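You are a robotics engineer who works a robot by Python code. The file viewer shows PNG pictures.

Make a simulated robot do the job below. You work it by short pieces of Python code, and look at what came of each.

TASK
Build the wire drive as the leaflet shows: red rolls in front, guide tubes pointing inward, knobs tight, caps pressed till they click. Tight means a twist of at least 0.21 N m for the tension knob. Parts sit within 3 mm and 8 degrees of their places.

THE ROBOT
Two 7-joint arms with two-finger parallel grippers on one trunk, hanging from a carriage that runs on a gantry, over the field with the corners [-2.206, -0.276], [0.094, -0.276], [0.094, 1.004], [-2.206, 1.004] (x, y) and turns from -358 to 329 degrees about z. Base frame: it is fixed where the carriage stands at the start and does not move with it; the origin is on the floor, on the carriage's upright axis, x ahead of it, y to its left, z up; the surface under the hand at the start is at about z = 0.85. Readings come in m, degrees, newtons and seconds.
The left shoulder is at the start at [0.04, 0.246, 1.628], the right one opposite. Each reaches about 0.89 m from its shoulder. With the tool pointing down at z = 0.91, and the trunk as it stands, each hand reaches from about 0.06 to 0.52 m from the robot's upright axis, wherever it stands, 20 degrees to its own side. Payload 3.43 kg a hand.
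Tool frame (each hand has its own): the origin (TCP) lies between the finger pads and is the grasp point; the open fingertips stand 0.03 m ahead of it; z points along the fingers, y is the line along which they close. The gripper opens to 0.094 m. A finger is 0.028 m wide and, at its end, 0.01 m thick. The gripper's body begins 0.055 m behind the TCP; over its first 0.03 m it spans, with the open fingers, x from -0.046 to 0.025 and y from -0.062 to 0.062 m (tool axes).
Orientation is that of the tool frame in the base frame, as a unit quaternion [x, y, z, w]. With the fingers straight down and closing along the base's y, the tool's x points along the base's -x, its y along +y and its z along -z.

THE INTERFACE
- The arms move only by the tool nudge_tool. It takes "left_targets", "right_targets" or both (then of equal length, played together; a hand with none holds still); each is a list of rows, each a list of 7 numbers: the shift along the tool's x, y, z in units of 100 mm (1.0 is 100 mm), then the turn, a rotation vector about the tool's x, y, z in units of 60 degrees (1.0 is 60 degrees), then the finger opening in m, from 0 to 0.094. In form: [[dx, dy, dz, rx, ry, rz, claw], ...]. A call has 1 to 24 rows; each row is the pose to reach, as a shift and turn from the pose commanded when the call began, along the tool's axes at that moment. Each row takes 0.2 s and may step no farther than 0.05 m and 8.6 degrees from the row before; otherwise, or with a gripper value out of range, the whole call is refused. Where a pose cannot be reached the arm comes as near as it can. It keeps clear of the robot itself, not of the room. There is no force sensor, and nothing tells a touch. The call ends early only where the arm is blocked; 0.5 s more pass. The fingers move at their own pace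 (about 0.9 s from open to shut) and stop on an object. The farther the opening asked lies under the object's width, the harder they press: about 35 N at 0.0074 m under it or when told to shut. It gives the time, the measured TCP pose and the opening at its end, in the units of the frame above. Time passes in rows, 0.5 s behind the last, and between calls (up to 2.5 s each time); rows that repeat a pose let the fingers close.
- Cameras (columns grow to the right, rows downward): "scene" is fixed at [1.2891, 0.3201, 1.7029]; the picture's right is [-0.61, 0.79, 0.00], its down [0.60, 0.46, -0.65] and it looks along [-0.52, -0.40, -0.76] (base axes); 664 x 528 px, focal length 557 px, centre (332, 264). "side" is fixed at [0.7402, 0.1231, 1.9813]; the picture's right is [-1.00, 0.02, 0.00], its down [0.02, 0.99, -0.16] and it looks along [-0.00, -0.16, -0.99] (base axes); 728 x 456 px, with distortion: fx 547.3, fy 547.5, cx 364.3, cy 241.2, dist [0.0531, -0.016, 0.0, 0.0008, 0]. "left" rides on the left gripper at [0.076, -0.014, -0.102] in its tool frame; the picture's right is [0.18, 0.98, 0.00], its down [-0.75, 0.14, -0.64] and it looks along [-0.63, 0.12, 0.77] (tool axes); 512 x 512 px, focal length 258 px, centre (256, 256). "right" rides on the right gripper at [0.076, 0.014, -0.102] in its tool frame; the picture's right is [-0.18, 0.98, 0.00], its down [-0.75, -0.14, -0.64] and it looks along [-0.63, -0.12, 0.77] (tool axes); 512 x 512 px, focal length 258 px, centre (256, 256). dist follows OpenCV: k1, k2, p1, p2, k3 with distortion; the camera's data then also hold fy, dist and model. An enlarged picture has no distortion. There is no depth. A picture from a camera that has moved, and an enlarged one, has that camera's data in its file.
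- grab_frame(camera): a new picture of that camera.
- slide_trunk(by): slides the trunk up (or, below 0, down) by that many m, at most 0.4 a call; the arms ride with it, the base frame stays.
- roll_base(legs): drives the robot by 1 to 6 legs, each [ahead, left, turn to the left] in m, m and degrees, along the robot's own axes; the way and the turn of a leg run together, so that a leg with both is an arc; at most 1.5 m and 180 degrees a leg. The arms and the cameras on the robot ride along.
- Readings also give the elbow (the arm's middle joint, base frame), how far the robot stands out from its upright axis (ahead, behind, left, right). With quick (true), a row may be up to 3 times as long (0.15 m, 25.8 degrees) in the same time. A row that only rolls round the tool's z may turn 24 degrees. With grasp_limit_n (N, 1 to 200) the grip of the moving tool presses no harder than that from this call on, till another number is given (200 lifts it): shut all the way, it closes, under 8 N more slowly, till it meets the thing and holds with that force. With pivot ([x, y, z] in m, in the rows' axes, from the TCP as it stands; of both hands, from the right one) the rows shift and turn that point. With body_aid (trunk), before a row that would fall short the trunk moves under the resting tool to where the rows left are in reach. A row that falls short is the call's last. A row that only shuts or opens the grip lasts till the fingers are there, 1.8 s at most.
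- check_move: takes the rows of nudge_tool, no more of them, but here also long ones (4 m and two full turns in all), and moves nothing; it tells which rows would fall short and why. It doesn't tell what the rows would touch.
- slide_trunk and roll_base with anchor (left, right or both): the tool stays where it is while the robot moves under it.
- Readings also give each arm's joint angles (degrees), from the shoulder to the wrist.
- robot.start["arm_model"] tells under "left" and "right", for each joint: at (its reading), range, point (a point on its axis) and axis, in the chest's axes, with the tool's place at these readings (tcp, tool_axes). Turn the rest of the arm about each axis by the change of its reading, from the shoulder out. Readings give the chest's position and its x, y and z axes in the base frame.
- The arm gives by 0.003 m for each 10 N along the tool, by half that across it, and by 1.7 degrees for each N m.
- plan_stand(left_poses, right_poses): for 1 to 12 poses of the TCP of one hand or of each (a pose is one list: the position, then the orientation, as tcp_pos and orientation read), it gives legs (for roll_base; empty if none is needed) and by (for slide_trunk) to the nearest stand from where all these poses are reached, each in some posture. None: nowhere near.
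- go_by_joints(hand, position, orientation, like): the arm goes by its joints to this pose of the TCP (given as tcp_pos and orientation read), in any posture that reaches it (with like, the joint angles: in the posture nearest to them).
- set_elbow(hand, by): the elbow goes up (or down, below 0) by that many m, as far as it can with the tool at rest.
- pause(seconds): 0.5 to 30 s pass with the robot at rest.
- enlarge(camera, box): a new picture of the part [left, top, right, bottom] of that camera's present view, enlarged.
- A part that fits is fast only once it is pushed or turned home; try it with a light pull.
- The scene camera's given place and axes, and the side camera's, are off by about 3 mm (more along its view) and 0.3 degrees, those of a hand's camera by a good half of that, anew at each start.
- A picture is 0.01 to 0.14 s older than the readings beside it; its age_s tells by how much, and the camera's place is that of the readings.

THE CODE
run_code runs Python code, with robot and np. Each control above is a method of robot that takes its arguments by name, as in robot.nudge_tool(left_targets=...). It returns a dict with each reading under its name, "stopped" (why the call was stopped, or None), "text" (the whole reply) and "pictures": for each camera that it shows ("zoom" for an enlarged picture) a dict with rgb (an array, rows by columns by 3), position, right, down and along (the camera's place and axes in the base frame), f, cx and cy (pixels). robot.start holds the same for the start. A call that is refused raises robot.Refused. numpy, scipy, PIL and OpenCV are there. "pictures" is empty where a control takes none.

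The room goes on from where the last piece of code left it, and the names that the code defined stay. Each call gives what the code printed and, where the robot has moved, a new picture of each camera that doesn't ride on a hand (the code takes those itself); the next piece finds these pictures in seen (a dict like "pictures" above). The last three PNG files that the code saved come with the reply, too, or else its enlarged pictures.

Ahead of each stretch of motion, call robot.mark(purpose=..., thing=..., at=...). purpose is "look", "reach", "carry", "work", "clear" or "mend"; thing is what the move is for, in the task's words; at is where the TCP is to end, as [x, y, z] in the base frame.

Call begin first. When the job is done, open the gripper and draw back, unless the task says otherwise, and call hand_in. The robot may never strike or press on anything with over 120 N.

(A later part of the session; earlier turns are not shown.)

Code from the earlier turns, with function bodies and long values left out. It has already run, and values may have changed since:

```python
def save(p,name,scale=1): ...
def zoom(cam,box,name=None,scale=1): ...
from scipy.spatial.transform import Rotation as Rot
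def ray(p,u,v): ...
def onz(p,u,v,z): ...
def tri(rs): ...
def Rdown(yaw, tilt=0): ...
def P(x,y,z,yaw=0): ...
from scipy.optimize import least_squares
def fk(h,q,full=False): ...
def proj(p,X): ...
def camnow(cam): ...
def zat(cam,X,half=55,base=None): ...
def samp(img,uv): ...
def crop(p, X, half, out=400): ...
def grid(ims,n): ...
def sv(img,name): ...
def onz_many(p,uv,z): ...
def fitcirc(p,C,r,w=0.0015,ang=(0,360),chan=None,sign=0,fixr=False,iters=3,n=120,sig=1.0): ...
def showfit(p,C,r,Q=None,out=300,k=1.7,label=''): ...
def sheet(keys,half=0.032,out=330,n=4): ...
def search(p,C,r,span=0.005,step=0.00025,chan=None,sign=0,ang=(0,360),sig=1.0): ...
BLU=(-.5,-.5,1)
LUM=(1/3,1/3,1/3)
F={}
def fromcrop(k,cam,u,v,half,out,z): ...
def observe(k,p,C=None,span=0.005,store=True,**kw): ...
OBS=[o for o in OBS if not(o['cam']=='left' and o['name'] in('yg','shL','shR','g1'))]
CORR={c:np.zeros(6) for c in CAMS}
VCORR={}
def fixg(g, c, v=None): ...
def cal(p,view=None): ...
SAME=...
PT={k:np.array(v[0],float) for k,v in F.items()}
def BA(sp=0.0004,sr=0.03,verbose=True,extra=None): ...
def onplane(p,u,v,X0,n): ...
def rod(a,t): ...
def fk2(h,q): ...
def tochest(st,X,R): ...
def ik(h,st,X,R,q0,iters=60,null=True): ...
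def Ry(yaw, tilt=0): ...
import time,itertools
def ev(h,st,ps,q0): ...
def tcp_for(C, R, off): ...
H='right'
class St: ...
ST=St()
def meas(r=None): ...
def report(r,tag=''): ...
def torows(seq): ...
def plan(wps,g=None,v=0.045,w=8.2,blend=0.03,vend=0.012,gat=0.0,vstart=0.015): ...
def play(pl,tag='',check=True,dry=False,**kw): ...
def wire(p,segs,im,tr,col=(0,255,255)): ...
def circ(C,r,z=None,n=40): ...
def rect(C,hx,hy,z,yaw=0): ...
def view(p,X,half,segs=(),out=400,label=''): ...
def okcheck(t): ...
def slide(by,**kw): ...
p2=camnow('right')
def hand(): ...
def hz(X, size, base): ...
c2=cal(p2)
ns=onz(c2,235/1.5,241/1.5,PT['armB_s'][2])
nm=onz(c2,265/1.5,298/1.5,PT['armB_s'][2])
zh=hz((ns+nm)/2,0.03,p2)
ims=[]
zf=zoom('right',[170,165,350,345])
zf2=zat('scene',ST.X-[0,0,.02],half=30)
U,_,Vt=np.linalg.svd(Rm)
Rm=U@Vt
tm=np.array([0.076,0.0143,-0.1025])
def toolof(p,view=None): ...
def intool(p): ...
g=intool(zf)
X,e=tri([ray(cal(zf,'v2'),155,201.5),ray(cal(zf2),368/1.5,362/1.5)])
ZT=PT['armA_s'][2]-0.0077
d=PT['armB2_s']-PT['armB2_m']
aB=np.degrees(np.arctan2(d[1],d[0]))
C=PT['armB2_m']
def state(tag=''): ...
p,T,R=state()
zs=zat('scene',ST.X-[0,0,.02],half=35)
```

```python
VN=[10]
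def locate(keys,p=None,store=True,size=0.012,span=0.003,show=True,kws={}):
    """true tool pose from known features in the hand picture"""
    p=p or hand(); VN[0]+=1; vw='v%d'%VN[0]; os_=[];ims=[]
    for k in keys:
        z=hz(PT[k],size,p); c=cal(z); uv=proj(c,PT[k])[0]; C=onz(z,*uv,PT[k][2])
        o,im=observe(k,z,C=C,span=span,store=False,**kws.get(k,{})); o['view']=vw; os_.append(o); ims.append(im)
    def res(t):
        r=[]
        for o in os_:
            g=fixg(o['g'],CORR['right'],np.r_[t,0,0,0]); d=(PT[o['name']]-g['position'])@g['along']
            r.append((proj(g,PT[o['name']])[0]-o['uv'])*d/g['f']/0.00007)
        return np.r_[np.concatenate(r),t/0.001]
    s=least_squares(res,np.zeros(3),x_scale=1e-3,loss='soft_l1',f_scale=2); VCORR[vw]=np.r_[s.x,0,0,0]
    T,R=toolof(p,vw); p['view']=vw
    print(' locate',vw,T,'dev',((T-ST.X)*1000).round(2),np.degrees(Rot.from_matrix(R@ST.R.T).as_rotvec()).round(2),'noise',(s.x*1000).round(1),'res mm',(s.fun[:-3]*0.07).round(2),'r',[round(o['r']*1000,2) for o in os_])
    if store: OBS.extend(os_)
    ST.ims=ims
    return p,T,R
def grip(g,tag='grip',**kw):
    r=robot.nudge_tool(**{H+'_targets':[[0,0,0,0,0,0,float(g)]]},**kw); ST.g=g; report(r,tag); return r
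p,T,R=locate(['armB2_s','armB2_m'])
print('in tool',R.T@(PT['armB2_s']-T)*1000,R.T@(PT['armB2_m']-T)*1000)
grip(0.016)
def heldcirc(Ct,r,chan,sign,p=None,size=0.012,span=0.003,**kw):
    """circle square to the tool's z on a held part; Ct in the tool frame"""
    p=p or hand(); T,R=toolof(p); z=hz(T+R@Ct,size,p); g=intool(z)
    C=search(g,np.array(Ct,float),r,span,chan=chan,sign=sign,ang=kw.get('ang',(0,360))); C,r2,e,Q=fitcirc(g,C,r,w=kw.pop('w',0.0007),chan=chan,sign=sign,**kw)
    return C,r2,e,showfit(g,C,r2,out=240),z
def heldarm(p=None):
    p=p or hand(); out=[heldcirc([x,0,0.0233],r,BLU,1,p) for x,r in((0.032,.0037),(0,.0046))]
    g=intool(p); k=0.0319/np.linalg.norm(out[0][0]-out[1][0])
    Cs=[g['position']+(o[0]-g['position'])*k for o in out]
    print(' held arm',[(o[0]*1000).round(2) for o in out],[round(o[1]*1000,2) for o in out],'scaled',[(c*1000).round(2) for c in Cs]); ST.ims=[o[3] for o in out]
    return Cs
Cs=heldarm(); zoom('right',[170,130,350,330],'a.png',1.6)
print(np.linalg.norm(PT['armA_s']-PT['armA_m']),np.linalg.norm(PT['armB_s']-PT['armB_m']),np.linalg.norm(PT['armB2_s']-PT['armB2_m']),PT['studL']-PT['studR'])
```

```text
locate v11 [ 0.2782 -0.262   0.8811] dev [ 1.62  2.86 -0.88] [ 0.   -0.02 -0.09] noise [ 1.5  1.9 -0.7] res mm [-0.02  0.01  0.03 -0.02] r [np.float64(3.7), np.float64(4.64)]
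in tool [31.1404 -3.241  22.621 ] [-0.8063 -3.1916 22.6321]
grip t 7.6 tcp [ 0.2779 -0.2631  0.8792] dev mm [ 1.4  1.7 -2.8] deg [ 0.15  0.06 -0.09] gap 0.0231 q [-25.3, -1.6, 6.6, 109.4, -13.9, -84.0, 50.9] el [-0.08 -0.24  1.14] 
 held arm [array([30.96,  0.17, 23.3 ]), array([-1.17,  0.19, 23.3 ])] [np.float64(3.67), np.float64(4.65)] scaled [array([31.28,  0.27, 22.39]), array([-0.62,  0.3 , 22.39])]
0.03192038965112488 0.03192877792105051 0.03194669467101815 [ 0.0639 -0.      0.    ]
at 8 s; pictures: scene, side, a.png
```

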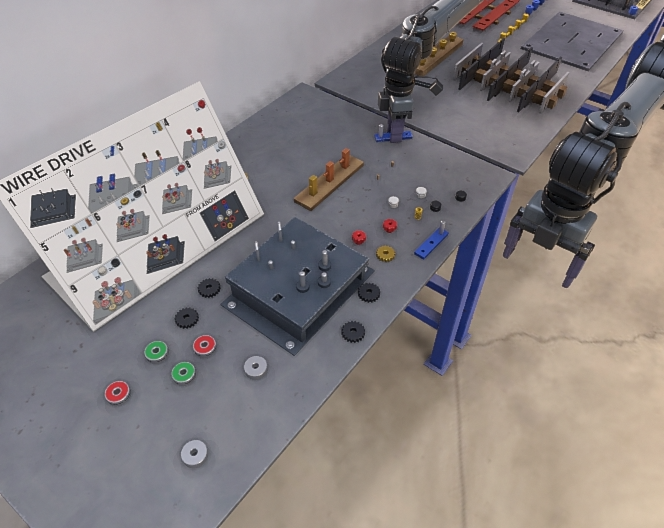

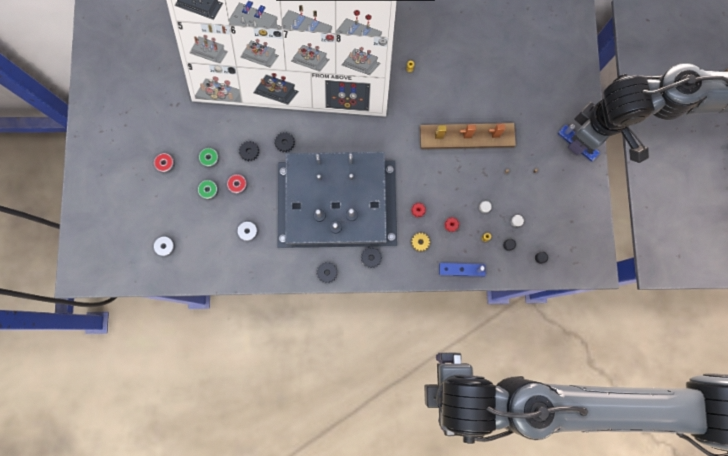

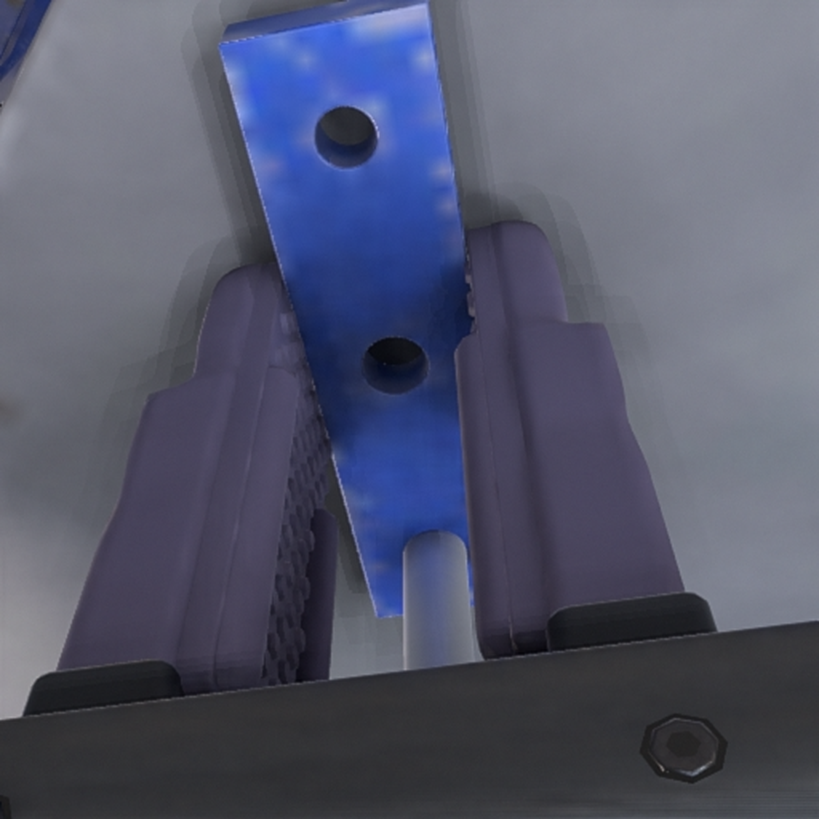

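```python
setA=[(.537,0,.882,0),(.485,-.065,.89,0),(.63,-.443,.89,0),(.46,-.29,.92,0),(.46,-.29,.97,0),(.87,-.126,.96,180),(.87,-.126,.96,-90),(.81,0,.882,0),(.76,-.182,1.01,90),(.824,-.182,1.01,-90),(.715,-.126,1.0,0),(.76,-.214,1.0,0),(.824,-.214,.98,130),(.824,-.214,.98,-100)]
res=[]
for yc,hd,z in itertools.product([-0.15,-0.1,-0.05,0],[35,40,45,50,55],[1.458]):
    m=ev('right',(0.092,yc,hd,z),setA,[25,15,10,80,0,-100,0]); res.append((round(m.min(),1),yc,hd,z,m.round(0)))
for r in sorted(res,key=lambda r:-r[0])[:10]: print(r)
for l,q in (((0.3208,-0.2129,0.947),[-18.7,-0.5,-2.4,115.0,-11.7,-96.4,62.9]),((0.2782,-0.262,0.8811),[-25.3,-1.5,6.6,109.4,-13.9,-83.9,51.0])): print(fk2('right',q)[0]+[0,0,1.458]-l)
```

```text
(np.float64(0.3), 0, 35, 1.458, array([23., 20., 28.,  0.,  8.,  8., 18., 19., 11., 17., 11., 13., 26., 24.]))
(np.float64(-3.6), -0.1, 40, 1.458, array([23., 25., 23.,  1., 13., 10., 18., -4., 10., 16., 11., 12., 22., 22.]))
(np.float64(-5.3), -0.05, 35, 1.458, array([23., 24., 27.,  2., 12.,  7., 15., -5., 11., 17., 11., 13., 25., 24.]))
(np.float64(-7.4), -0.15, 45, 1.458, array([22., 25., 19.,  1., 13., 12., 20., -7., 10., 15., 11., 12., 20., 20.]))
(np.float64(-17.2), -0.05, 40, 1.458, array([ 23.,  22.,  27., -17.,   9.,  13.,  23.,  21.,  10.,  15.,  10.,  12.,  22.,  21.]))
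(np.float64(-19.8), 0, 40, 1.458, array([ 21.,  17.,  28., -20.,   5.,  15.,  26.,  30.,  10.,  15.,  10.,  12.,  22.,  21.]))
(np.float64(-22.2), -0.1, 35, 1.458, array([ 22.,  26.,  24.,   6.,  15.,   5.,  11., -22.,  12.,  19.,  12.,  13.,  26.,  25.]))
(np.float64(-25.2), -0.15, 40, 1.458, array([ 22.,  25.,  20.,   7.,  14.,   7.,  12., -25.,  11.,  17.,  12.,  13.,  23.,  23.]))
(np.float64(-30.1), 0, 55, 1.458, array([ 12.,  -3.,  28., -30., -24.,  18.,  27.,  33.,   8.,  12.,   9.,  11.,  18.,  18.]))
(np.float64(-31.3), -0.1, 45, 1.458, array([ 23.,  23.,  23., -31.,   9.,  17.,  26.,  20.,   9.,  14.,  10.,  11.,  19.,  19.]))
[ 0.0005 -0.0002 -0.001 ]
[-0.0014 -0.0027 -0.0012]
at 8 s; pictures: none, as the robot has not moved
```

```python
setA=[(.537,0,.882,0),(.485,-.065,.89,0),(.63,-.443,.89,0),(.46,-.29,.92,0),(.46,-.29,.97,0),(.87,-.126,.955,180),(.87,-.126,.955,-90),(.72,-0.03,.882,0),(.76,-.182,1.01,90),(.824,-.182,1.01,-90),(.715,-.126,1.0,0),(.76,-.214,1.0,0),(.824,-.214,.98,150),(.824,-.214,.98,-110)]
res=[]
for yc,hd,z in itertools.product([-0.27,-0.22,-0.17,-0.12],[35,40,45,50,55],[1.458]):
    m=ev('right',(0.092,yc,hd,z),setA,[25,15,10,80,0,-100,0]); res.append((round(m.min(),1),yc,hd,z,m.round(0)))
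for r in sorted(res,key=lambda r:-r[0])[:8]: print(r)
st=(0.092,-0.17,45,1.458)
for v in setA:
    q,e,m,el=ik('right',st,v[:3],Ry(v[3]),[25,15,10,80,0,-100,0]); print(v,q.round(0),round(e,4),el.round(2))
```

```text
(np.float64(9.8), -0.27, 55, 1.458, array([20., 24., 12., 12., 13., 10., 14., 27., 11., 15., 11., 12., 20., 20.]))
(np.float64(7.7), -0.22, 50, 1.458, array([21., 24., 15.,  8., 12., 10., 15., 26., 10., 15., 11., 12., 20., 20.]))
(np.float64(4.4), -0.17, 45, 1.458, array([22., 25., 18.,  4., 13., 10., 16., 26., 10., 15., 11., 12., 21., 21.]))
(np.float64(4.2), -0.22, 45, 1.458, array([20., 24., 16., 14., 14.,  4.,  9., 24., 12., 18., 12., 13., 24., 24.]))
(np.float64(3.5), -0.17, 40, 1.458, array([21., 25., 19., 11., 14.,  3.,  8., 24., 12., 18., 12., 13., 25., 24.]))
(np.float64(3.2), -0.27, 50, 1.458, array([19., 23., 14., 18., 14.,  3.,  7., 25., 12., 18., 13., 13., 23., 23.]))
(np.float64(2.8), -0.12, 40, 1.458, array([22., 25., 22.,  3., 14.,  8., 15., 25., 11., 16., 11., 12., 23., 22.]))
(np.float64(-0.0), -0.12, 35, 1.458, array([22., 26., 23.,  9., 15., -0.,  3., 24., 12., 19., 12., 13., 27., 26.]))
(0.537, 0, 0.882, 0) [  2.  -1. -10.  86.  16. -87.  39.] 0.0 [ 0.31 -0.28  1.12]
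(0.485, -0.065, 0.89, 0) [-12.   2. -12. 101.  21. -88.  36.] 0.0 [ 0.27 -0.35  1.12]
(0.63, -0.443, 0.89, 0) [ -2.  -5.  64.  94.   7. -89. -26.] 0.0 [ 0.29 -0.31  1.12]
(0.46, -0.29, 0.92, 0) [-32. -16.  17. 122.  51. -85. -29.] 0.0 [ 0.13 -0.36  1.16]
(0.46, -0.29, 0.97, 0) [-38.  -2.   8. 131.  53. -94. -15.] 0.0 [ 0.16 -0.44  1.17]
(0.87, -0.126, 0.955, 180) [  48.   27.    6.   22.  -41.  -69. -120.] 0.0 [ 0.58 -0.26  1.28]
(0.87, -0.126, 0.955, -90) [ 47.  15.  25.  28.  34. -74.  75.] 0.0 [ 0.55 -0.2   1.26]
(0.72, -0.03, 0.882, 0) [ 23.   3.  10.  58.   8. -81.  26.] 0.0 [ 0.42 -0.22  1.16]
(0.76, -0.182, 1.01, 90) [  16.    6.   33.   87.  -14. -104.  -65.] 0.0 [ 0.42 -0.27  1.14]
(0.824, -0.182, 1.01, -90) [  26.   16.   17.   68.   39. -100.   73.] 0.0 [ 0.49 -0.27  1.18]
(0.715, -0.126, 1.0, 0) [  11.    7.   15.   91.   15. -104.   15.] 0.0 [ 0.4  -0.28  1.13]
(0.76, -0.214, 1.0, 0) [  12.    9.   28.   88.   11. -103.    5.] 0.0 [ 0.41 -0.3   1.14]
(0.824, -0.214, 0.98, 150) [ 26.  18.  39.  61. -53. -94. -95.] 0.0 [ 0.5  -0.29  1.19]
(0.824, -0.214, 0.98, -110) [ 26.  15.  22.  63.  48. -94.  81.] 0.0 [ 0.49 -0.27  1.18]
at 8 s; pictures: none, as the robot has not moved
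```

```python
ST.X=T.copy()
robot.mark(purpose='carry',thing='first blue pressure arm',at=[0.761,-0.182,0.943])
play(plan([(ST.X[0],ST.X[1],0.93,ST.yaw),(0.31,-0.30,1.005,ST.yaw+20)],vend=0.025),'lift')
def roll_to(x,y,hd):
    x0,y0,h0=ST.r['robot x, y, heading']; th=np.radians(hd-h0)
    d=rod([0,0,1],-np.radians(h0))[:2,:2]@[x-x0,y-y0]
    V=np.eye(2) if abs(th)<1e-6 else np.array([[np.sin(th),-(1-np.cos(th))],[1-np.cos(th),np.sin(th)]])/th
    l=np.linalg.solve(V,d); c0=np.array(ST.r['chest position'])
    r=robot.roll_base(legs=[[float(l[0]),float(l[1]),float(hd-h0)]])
    x1,y1,h1=r['robot x, y, heading']; ST.r=r
    ST.X=rod([0,0,1],np.radians(h1-h0))@(ST.X-[x0,y0,0])+[x1,y1,0]; ST.yaw+=h1-h0; ST.R=Ry(ST.yaw,ST.tilt)
    report(r,'roll'); print(r['robot x, y, heading'],r['chest position'],r['chest axes'],r['left_tcp_pos'],r['left_elbow']); return r
r=roll_to(0.088,-0.24,51)
p,T,R=state(); save(p,'a.png',1.5)
```

```text
lift t 9.2 tcp [ 0.3095 -0.3017  1.0037] dev mm [-0.5 -1.7 -1.3] deg [0.14 0.09 0.39] gap 0.0231 q [-16.2, -11.5, 19.4, 124.3, -18.0, -106.0, 18.9] el [-0.03 -0.19  1.13] 
roll t 12.8 tcp [ 0.5144 -0.1951  1.0036] dev mm [ 2.7  1.7 -1.4] deg [0.11 0.03 0.23] gap 0.0231 q [-17.6, -7.7, 15.3, 124.3, -8.8, -105.6, 15.1] el [ 0.22 -0.4   1.13] 
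[0.0823, -0.241, 50.3] [0.0831, -0.2396, 1.4578] [[0.6386, 0.7695, 0.0], [-0.7695, 0.6386, 0.0003], [0.0003, -0.0002, 1.0]] [0.2971, 0.3643, 1.0264] [0.0532, 0.0971, 1.1826]
 cam-tool [ 0.5147 -0.195   1.0032] dev [ 3.   1.7 -1.8] [0.06 0.15 0.25]
at 13 s; pictures: scene, side, a.png
```

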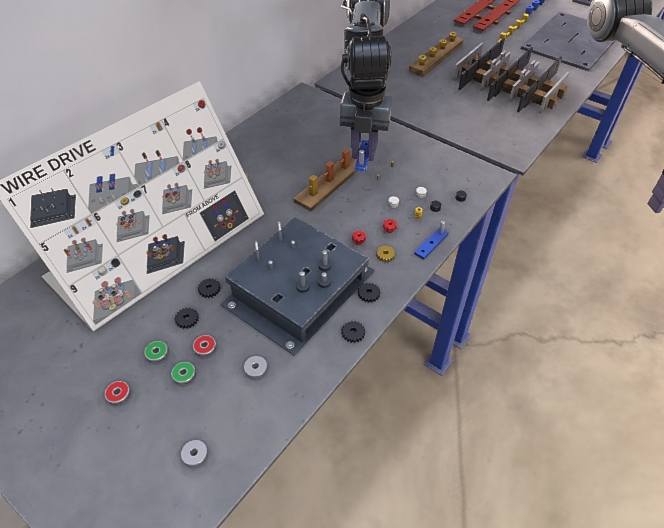

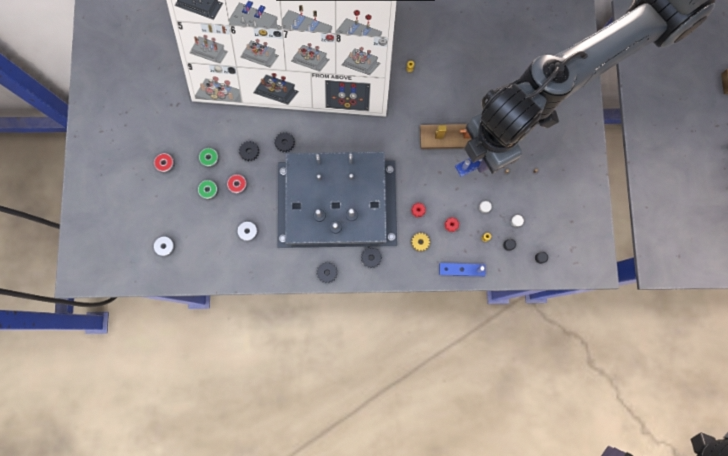

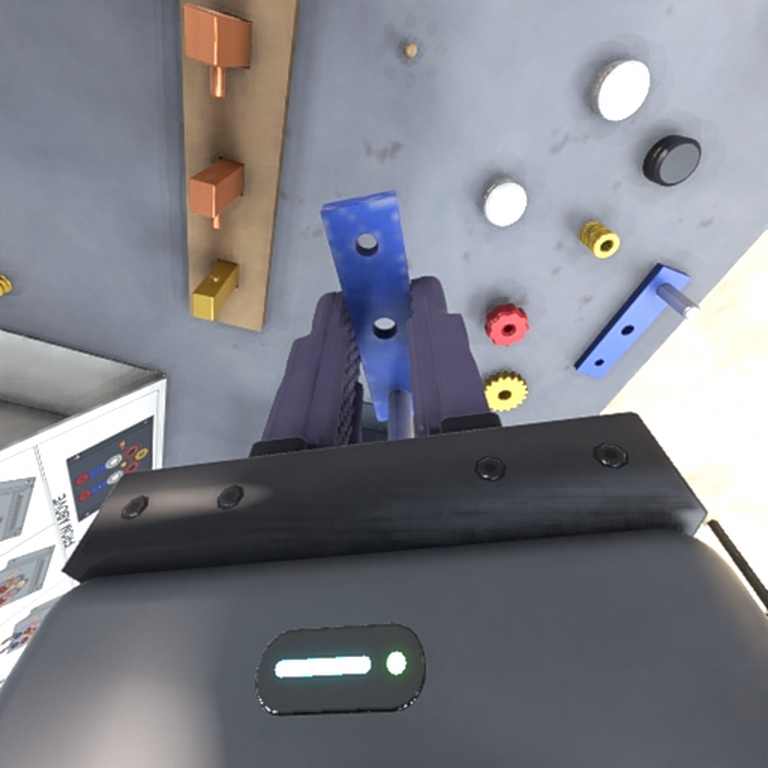

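```python
p,T,R=locate(['knob2','sp1','armA_s','armA_m','yg'],span=0.004); ims=list(ST.ims)
BA(sp=0.0009,sr=0.02)
T,R=toolof(p,p['view']); ST.X=T.copy(); Cs=heldarm(p)
zg=zoom('right',[90,0,220,230]); zg['cam']='right'; ZG=cal(zg,p['view']); save(zg,'b.png',2)
print({k:PT[k] for k in('studR','pinR','studL','pinL','shR','shL','shC','armA_s')})
tgt=PT['studR']+[0,0.0313,0.0365]
robot.mark(purpose='carry',thing='first blue pressure arm',at=[tgt[0],tgt[1],0.943])
play(plan([(0.70,tgt[1],1.008,80),(tgt[0],tgt[1],tgt[2],90)],blend=0.05),'over stud')
p,T,R=state(); save(p,'a.png',1.6); zs=zat('scene',PT['studR']+[0,0.02,0],half=40); save(zs,'c.png',1.4)
```

```text
locate v12 [ 0.5147 -0.195   1.0035] dev [ 3.06  1.73 -1.48] [0.06 0.15 0.25] noise [ 0.  -0.   0.3] res mm [ 0.01 -0.05  0.08  0.01 -0.04  0.01 -0.02  0.03 -0.01 -0.  ] r [np.float64(5.39), np.float64(3.58), np.float64(3.65), np.float64(4.56), np.float64(6.26)]
side [-0.72  2.24  2.25] [ 0.03   0.085 -0.012] +- [1.15 1.21 1.96] [0.061 0.049 0.069]
scene [-0.09  0.39 -0.54] [0.12  0.061 0.073] +- [1.25 1.23 2.19] [0.032 0.051 0.059]
left [ 0.28  0.21 -1.88] [-0.144  0.097  0.142] +- [0.91 0.96 1.35] [0.105 0.095 0.091]
right [ 0.03 -0.19  0.24] [ 0.036 -0.088 -0.14 ] +- [0.8  0.87 1.21] [0.08  0.076 0.09 ]
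 view left0 [-0.11  0.17  0.32] [ 0.005 -0.003 -0.001]
 view right0 [-0.44 -0.3  -0.46] [-0.004  0.002  0.006]
 view v11 [ 0.81  0.86 -0.41] [ 0.001 -0.001  0.001]
 view v12 [-0.24 -0.08 -0.03] [-0.001  0.002 -0.005]
 view v2 [-0.18 -1.15  0.85] [-0.003  0.    -0.   ]
rms mm 0.034 [('g4', 'left0', array([ 0.24, -0.01]))]
 held arm [array([31.7,  0. , 23.3]), array([-0.59, -0.03, 23.3 ])] [np.float64(3.7), np.float64(4.69)] scaled [array([32.24,  0.18, 21.77]), array([ 0.34,  0.15, 21.77])]
{'studR': array([ 0.7603, -0.214 ,  0.9626]), 'pinR': array([ 0.7603, -0.1821,  0.929 ]), 'studL': array([ 0.8243, -0.214 ,  0.9626]), 'pinL': array([ 0.8243, -0.1821,  0.929 ]), 'shR': array([ 0.7604, -0.1051,  0.9525]), 'shL': array([ 0.8243, -0.1052,  0.9525]), 'shC': array([ 0.7924, -0.0812,  0.937 ]), 'armA_s': array([ 0.5687, -0.0013,  0.8585])}
NOT RUN: right hand would fall short: row 1, 2, 3, 4, 5, 6, 7, 8, 9 (row 1: the arm would meet the robot's body; short by 0.021 m and 6.0 degrees; another posture of the arm reaches the last pose; with body_aid the robot looks for a place from which the rows are in reach)
Traceback (most recent call last):
  File "code32", line 9, in <module>
    play(plan([(0.70,tgt[1],1.008,80),(tgt[0],tgt[1],tgt[2],90)],blend=0.05),'over stud')
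    ~~~~^^^^^^^^^^^^^^^^^^^^^^^^^^^^^^^^^^^^^^^^^^^^^^^^^^^^^^^^^^^^^^^^^^^^^^^^^^^^^^^^^
  File "code22", line 49, in play
    if not okcheck(t): print('NOT RUN:',t); raise RuntimeError('check failed')
                                            ^^^^^^^^^^^^^^^^^^^^^^^^^^^^^^^^^^
RuntimeError: check failed
at 13 s; pictures: scene, side, b.png
```

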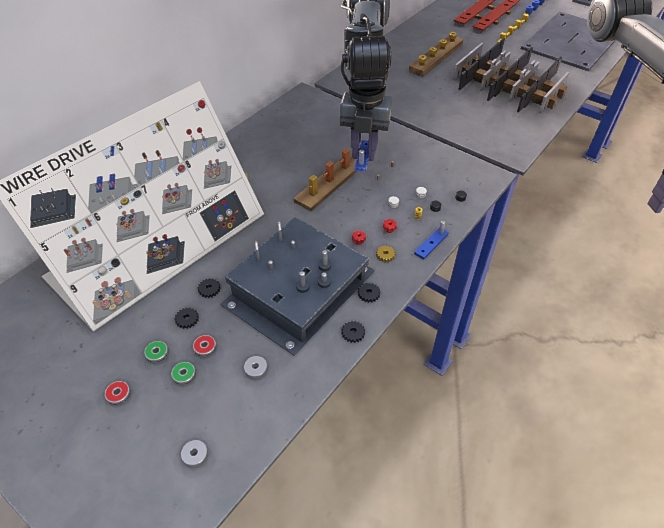

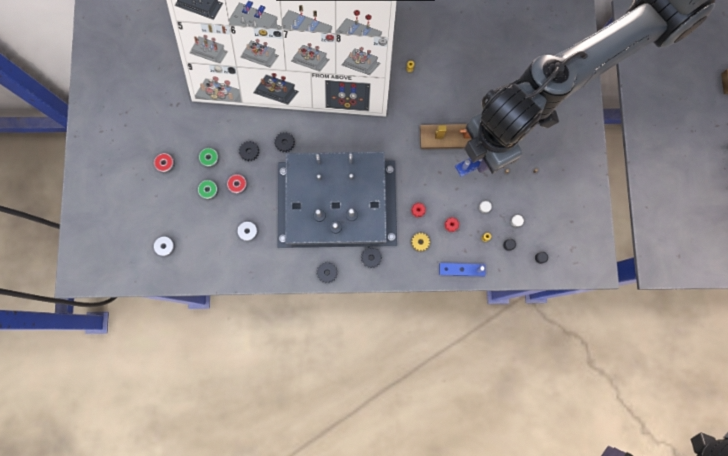

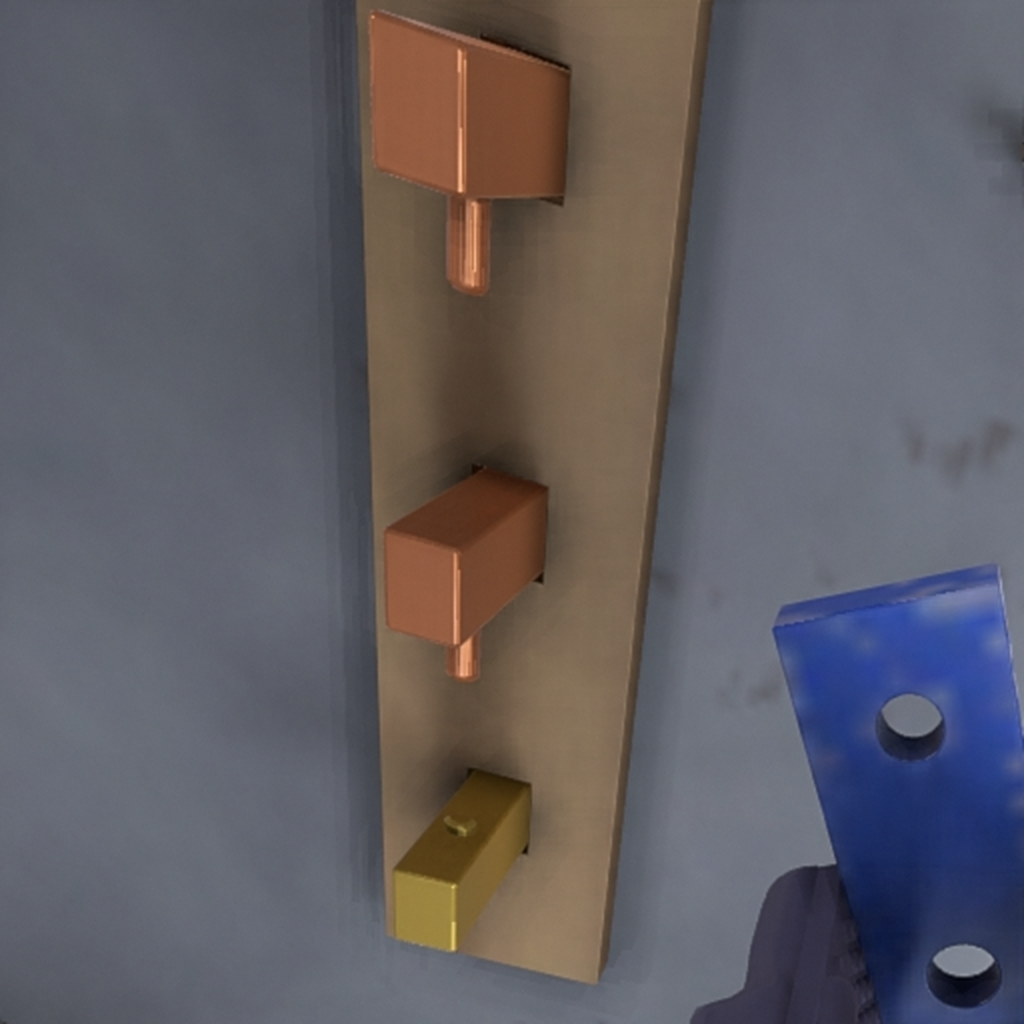

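```python
tgt=PT['studR']+[0,0.0313,0.0365]
for wps in ([(0.70,tgt[1],1.004,27),(tgt[0],tgt[1],tgt[2],90)],
            [(0.58,tgt[1],0.97,30),(0.66,tgt[1],0.975,70),(0.71,tgt[1],1.003,85),(tgt[0],tgt[1],tgt[2],90)],
            [(0.60,tgt[1],0.99,27),(0.70,tgt[1],0.995,75),(tgt[0],tgt[1],tgt[2]+0.002,90)],
            [(0.58,tgt[1],0.95,30),(0.64,tgt[1],0.96,75),(0.71,tgt[1],1.003,85),(tgt[0],tgt[1],tgt[2],90)],
            [(0.51,-0.195,1.0035,30)],[(0.51,-0.195,1.0035,22)],[(0.53,-0.195,1.0035,26.6)],[(0.51,-0.195,0.99,26.6)]):
    play(plan(wps,blend=0.04),dry=True)
```

```text
12 rows: right hand would fall short: row 1, 2, 3, 4, 5, 6, 7, 8, 9, 10, 11, 12 (row 1: the arm would meet the robot's body; short by 0.011 m and 0.0 degrees; another posture of the arm reaches the last pose; with body_aid the robot looks for a place from which the rows are in reach)
11 rows: right hand would fall short: row 4, 5, 6, 7, 8, 9, 10, 11 (row 4: the arm would meet the robot's body; short by 0.012 m and 5.0 degrees; another posture of the arm reaches the last pose; with body_aid the robot looks for a place from which the rows are in reach)
11 rows: right hand would fall short: row 2, 3, 4, 5, 6, 7, 8, 9, 10, 11 (row 2: the arm would meet the robot's body; short by 0.038 m and 1.0 degrees; another posture of the arm reaches the last pose; with body_aid the robot looks for a place from which the rows are in reach)
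11 rows: every row is in reach
1 rows: every row is in reach
1 rows: every row is in reach
1 rows: every row is in reach
1 rows: every row is in reach
at 13 s; pictures: scene, side
```

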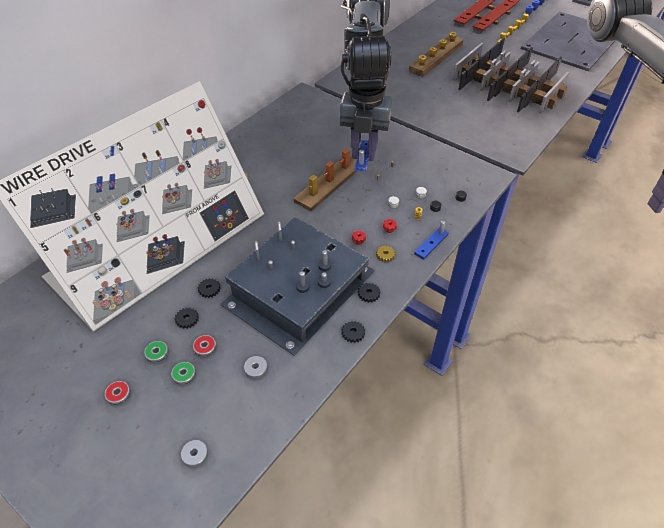

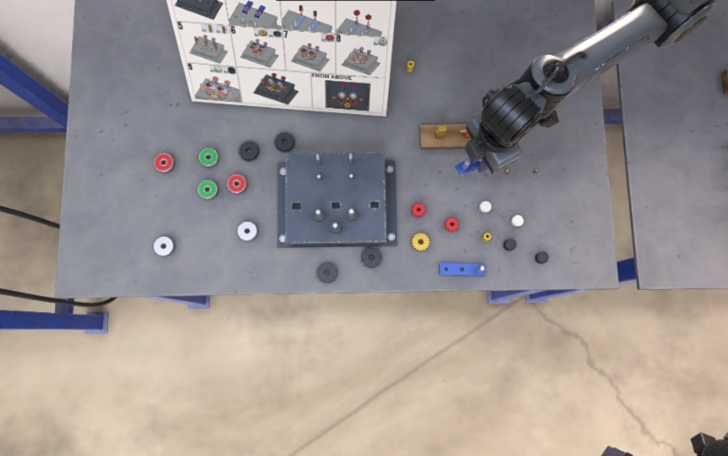

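```python
r=slide(0.042,anchor='right')
p,T,R=locate(['knob2','sp1','armA_s','armA_m','yg'],span=0.004); ST.X=T.copy()
play(plan([(0.70,tgt[1],1.004,80),(tgt[0],tgt[1],tgt[2],90)],blend=0.05),'over stud')
p,T,R=state(); save(p,'a.png',1.6); zs=zat('scene',PT['studR']+[0,0.02,0],half=40); save(zs,'c.png',1.4)
```

```text
slide t 14.1 tcp [ 0.5149 -0.1956  1.0032] dev mm [ 0.4 -0.5  0. ] deg [0.   0.   0.23] gap 0.0231 q [-18.7, -6.9, 14.9, 118.7, -9.0, -99.1, 16.1] el [ 0.22 -0.41  1.17] 
chest [0.0834, -0.2417, 1.4967] [0.0824, -0.2412, 50.3] [-0.653, 0.128] [0.2967, 0.3653, 1.0672]
 locate v13 [ 0.515  -0.1956  1.0029] dev [ 0.54 -0.48 -0.35] [0.02 0.13 0.28] noise [-0.2 -0.   0. ] res mm [ 0.01 -0.03  0.05  0.   -0.03  0.02 -0.02  0.02 -0.01 -0.  ] r [np.float64(5.39), np.float64(3.58), np.float64(3.64), np.float64(4.56), np.float64(6.26)]
over stud t 16.3 tcp [ 0.7593 -0.1807  0.9998] dev mm [-1.   2.   0.7] deg [ 0.08  0.57 -0.08] gap 0.0231 q [18.1, 8.7, 34.4, 74.9, -31.0, -96.0, -43.9] el [ 0.43 -0.31  1.19] 
 cam-tool [ 0.7609 -0.181   1.0001] dev [0.6 1.8 1. ] [ 0.08  0.42 -0.07]
at 16 s; pictures: scene, side, a.png, c.png
```

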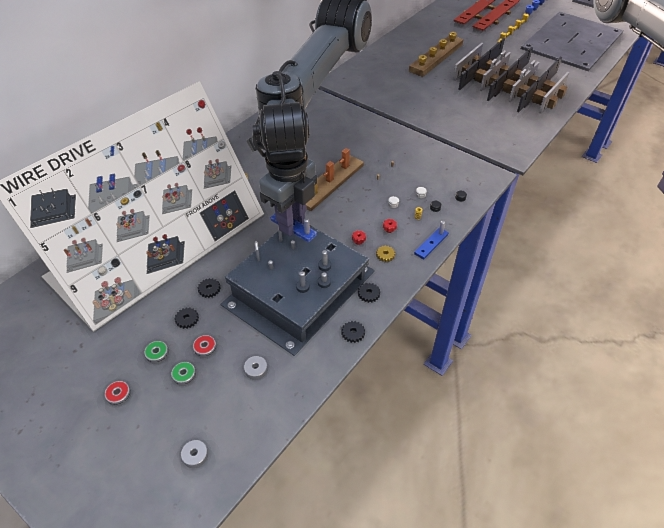

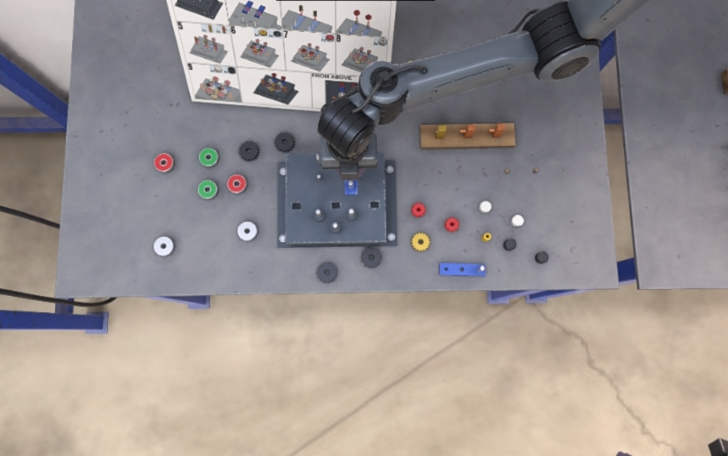

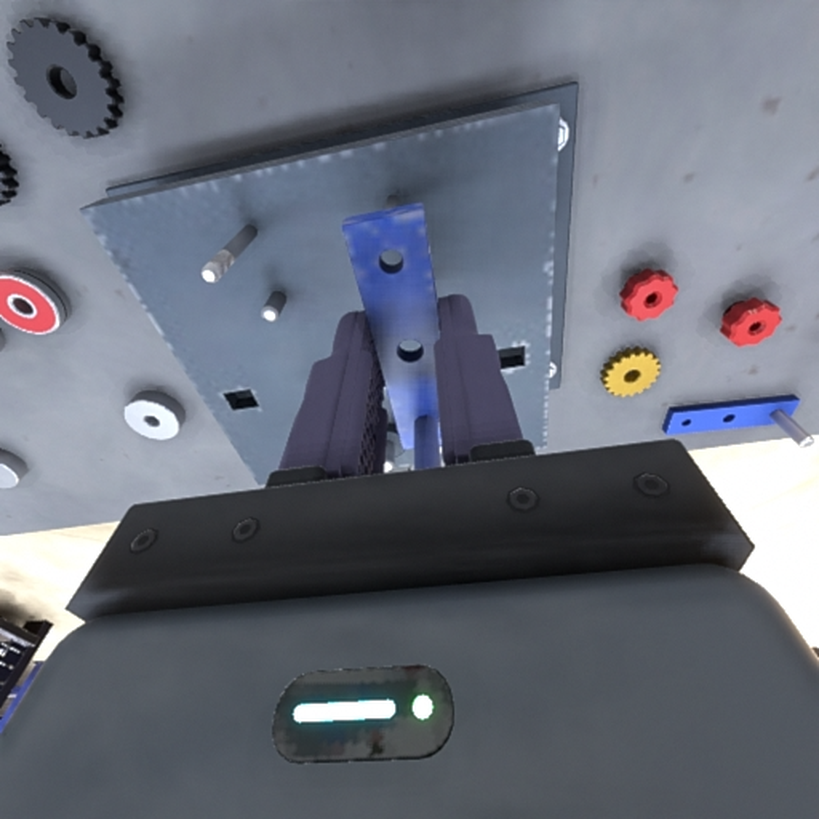

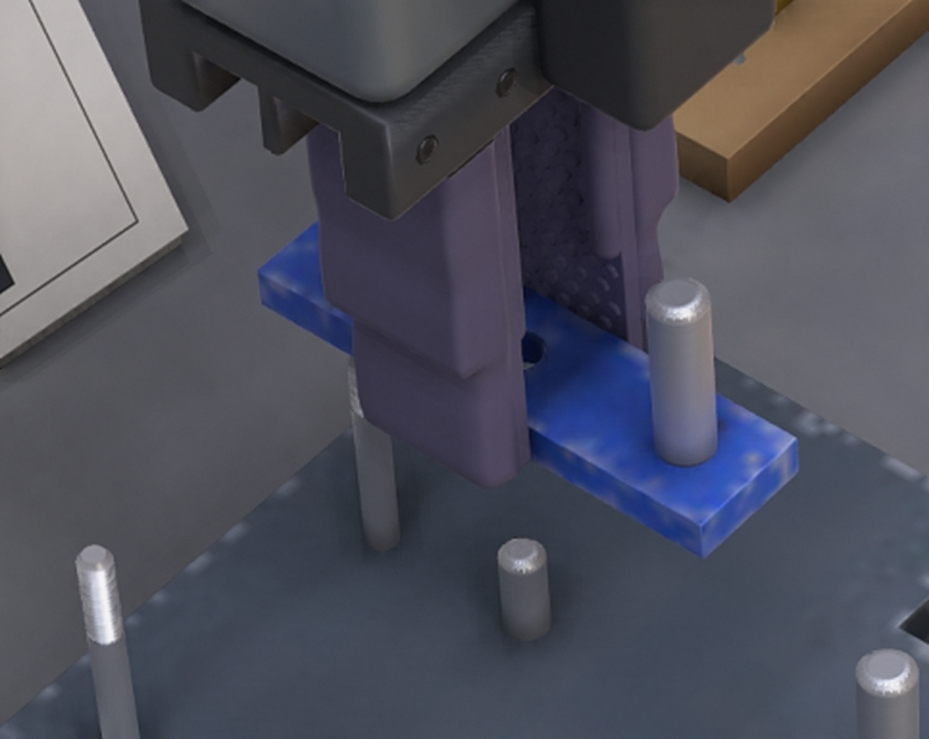

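```python
p,T,R=locate(['studL','pinL','g2','grey2','knob1','knob2','yg','armA_m','armA_s'],span=0.004,kws={'pinL':dict(fixr=True),'studL':dict(fixr=True,w=0.0004)}); ims=list(ST.ims)
BA(sp=0.0008,sr=0.02)
T,R=toolof(p,p['view']); print(T)
o=[heldcirc([x,0,0.0222],r,BLU,1,p) for x,r in((0.032,.0037),(0,.0046))]
for q in o: print(q[0]*1000,q[1]*1000,'world',T+R@q[0])
def tricirc(C,r,chan,sign,cams=('side','scene'),span=0.004,**kw):
    rs=[];ims=[]
    for cam in cams:
        z=cal(zat(cam,C,half=35)); c=search(z,np.array(C),r,span,chan=chan,sign=sign); c,r2,e,Q=fitcirc(z,c,r,w=0.0005,chan=chan,sign=sign,fixr=True,**kw)
        rs.append(ray(z,*proj(z,c)[0])); ims.append(showfit(z,c,r2,out=160))
    X,e=tri(rs) if len(rs)>1 else (c,[0]); return X,e[0],ims
X,e,im2=tricirc(T+R@np.array([-0.0355,0,0.0222-0.032]),0.005,LUM,-1); print('pin shoulder',X,e,R.T@(X-T)*1000)
sv(grid(ims+im2,6),'a.png'); print(PT['studR'],PT['pinR'])
```

```text
locate v14 [ 0.7599 -0.1805  0.9999] dev [-0.46  2.25  0.78] [ 0.08  0.42 -0.07] noise [-1.1  0.5 -0.2] res mm [ 0.01  0.02  0.05 -0.02  0.05  0.03 -0.12  0.05 -0.02 -0.1  -0.   -0.06  0.03  0.02 -0.02  0.01  0.    0.02] r [2.0, 4.0, np.float64(6.28), np.float64(6.22), np.float64(5.39), np.float64(5.4), np.float64(6.27), np.float64(4.59), np.float64(3.69)]
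side [-1.02  2.47  1.89] [ 0.032  0.072 -0.016] +- [0.92 0.96 1.88] [0.045 0.04  0.067]
scene [-0.16  0.84 -1.32] [0.115 0.051 0.071] +- [1.14 1.09 2.01] [0.027 0.049 0.056]
left [ 0.38  0.34 -1.71] [-0.162  0.109  0.136] +- [0.88 0.95 1.26] [0.104 0.094 0.088]
right [ 0.31 -0.15  0.54] [ 0.015 -0.107 -0.152] +- [0.6  0.81 0.99] [0.046 0.054 0.059]
 view left0 [-0.03  0.19  0.28] [ 0.006 -0.003 -0.001]
 view right0 [-0.41 -0.31 -0.29] [-0.004  0.002  0.009]
 view v11 [ 0.82  0.96 -0.45] [ 0.002 -0.001  0.001]
 view v12 [-0.05 -0.26  0.01] [-0.001  0.002 -0.004]
 view v13 [-0.04 -0.18  0.06] [-0.001  0.001 -0.006]
 view v14 [-0.37  0.18 -0.16] [ 0.003 -0.     0.001]
 view v2 [-0.13 -0.99  0.76] [-0.003  0.    -0.   ]
rms mm 0.032 [('g4', 'left0', array([ 0.24, -0.01]))]
[ 0.7606 -0.1808  0.9999]
[31.8079  0.2766 22.2   ] 3.6746661904820384 world [ 0.7601 -0.2126  0.9777]
[-0.1463  0.3081 22.2   ] 4.607012268943933 world [ 0.7601 -0.1806  0.9777]
pin shoulder [ 0.7605 -0.1455  1.0093] 4.043175281862487e-07 [-35.3072   0.1871  -9.2619]
[ 0.7609 -0.214   0.9624] [ 0.7609 -0.182   0.9288]
at 16 s; pictures: a.png
```

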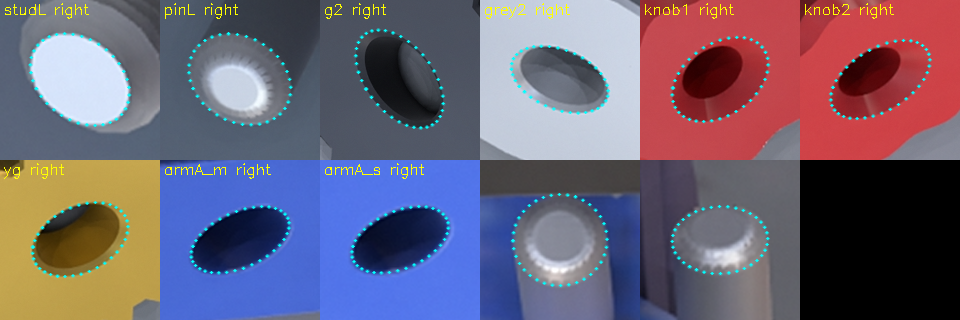

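```python
def rel(d,dyaw=0,tag='',n=None,g=None,via=None,**kw):
    w=[] if via is None else [tuple(ST.X+via)+(ST.yaw+dyaw,ST.tilt)]
    return play(plan(w+[tuple(ST.X+d)+(ST.yaw+dyaw,ST.tilt)],g=g,**kw),tag)
HS=np.array([0.0318,0.0003,0.0222]);HM=np.array([-0.00015,0.0003,0.0222])
e=PT['studR']-(T+R@(HS+[0,0,0.008])); print(e*1000)
ST.X=T.copy()
rel([e[0],e[1],e[2]+0.002],tag='fine',vend=0.004,vstart=0.004)
HK=dict(kws={'pinL':dict(fixr=True),'studL':dict(fixr=True,w=0.0004),'pinR':dict(fixr=True),'studR':dict(fixr=True,w=0.0004),'shL':dict(fixr=True),'shR':dict(fixr=True),'shC':dict(fixr=True)})
p,T,R=locate(['studL','pinL','g2','knob1','knob2','yg'],store=False,**HK)
e=PT['studR']-(T+R@(HS+[0,0,0.008])); print(e*1000)
z=hz(T+R@HS,0.012,p); save(z,'a.png')
```

```text
[ 0.903  -1.4379 -7.3301]
fine t 16.9 tcp [ 0.7611 -0.1826  0.9912] dev mm [-0.4 -0.4 -3.4] deg [0.   0.49 0.4 ] gap 0.0231 q [17.9, 9.1, 34.0, 73.8, -31.1, -94.8, -44.1] el [ 0.43 -0.31  1.19] 
 locate v15 [ 0.7611 -0.1824  0.9932] dev [-0.4  -0.2  -1.46] [0.16 0.5  0.39] noise [ 0.2 -0.4 -0.5] res mm [ 0.08  0.27  0.08  0.23 -0.46  0.03  0.02 -0.1  -0.04 -0.18  0.01 -0.1 ] r [2.0, 4.0, np.float64(6.28), np.float64(5.42), np.float64(5.42), np.float64(6.29)]
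[ 0.1859  0.1605 -0.4902]
at 17 s; pictures: scene, side, a.png
```

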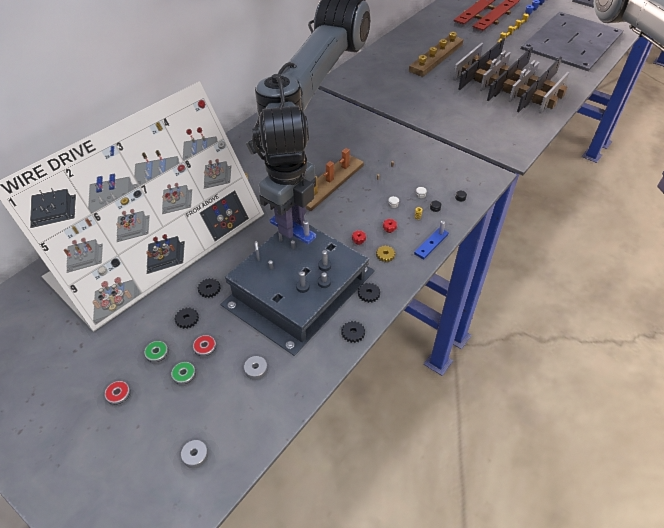

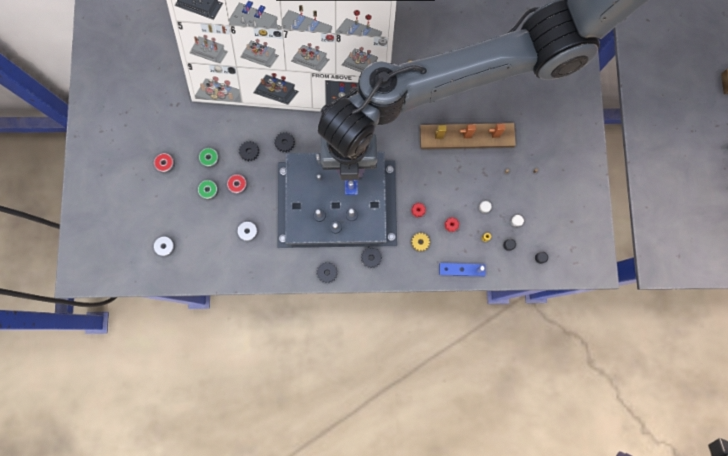

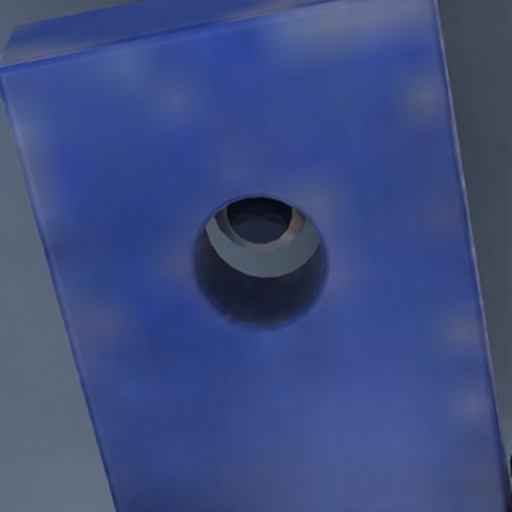

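```python
ST.X=T.copy()
rel([e[0],e[1],0.9645-T[2]],dyaw=-0.2,tag='on stud',vstart=0.003,vend=0.006,v=0.012)
p,T,R=locate(['studL','pinL','g2','knob1','knob2','yg'],store=False,**HK)
o=[heldcirc([x,0,0.0222],r,BLU,1,p) for x,r in((0,.0046),)]
for q in o: print(q[0]*1000,q[1]*1000,'world',T+R@q[0],PT['pinR'])
z=hz(T+R@HM,0.035,p); save(z,'a.png',1.4); zs=zat('scene',PT['pinR']+[0,0.0,0.01],half=35); save(zs,'c.png',1.2)
```

```text
on stud t 17.8 tcp [ 0.7619 -0.183   0.9657] dev mm [ 0.7 -0.7  1.2] deg [ 0.32 -0.    0.04] gap 0.0231 q [17.0, 10.7, 31.7, 69.6, -29.7, -89.5, -43.2] el [ 0.44 -0.32  1.19] 
 locate v16 [ 0.7611 -0.1828  0.966 ] dev [-0.15 -0.49  1.54] [0.36 0.04 0.2 ] noise [-0.2  0.5 -0.1] res mm [ 0.13 -0.07  0.13 -0.11 -0.1  -0.48  0.03  0.08 -0.08  0.19 -0.07  0.14] r [2.0, 4.0, np.float64(6.28), np.float64(5.39), np.float64(5.41), np.float64(6.31)]
[-0.1612  0.2931 22.2   ] 4.607585932665142 world [ 0.7608 -0.1825  0.9438] [ 0.7609 -0.182   0.9288]
at 18 s; pictures: scene, side, a.png, c.png
```

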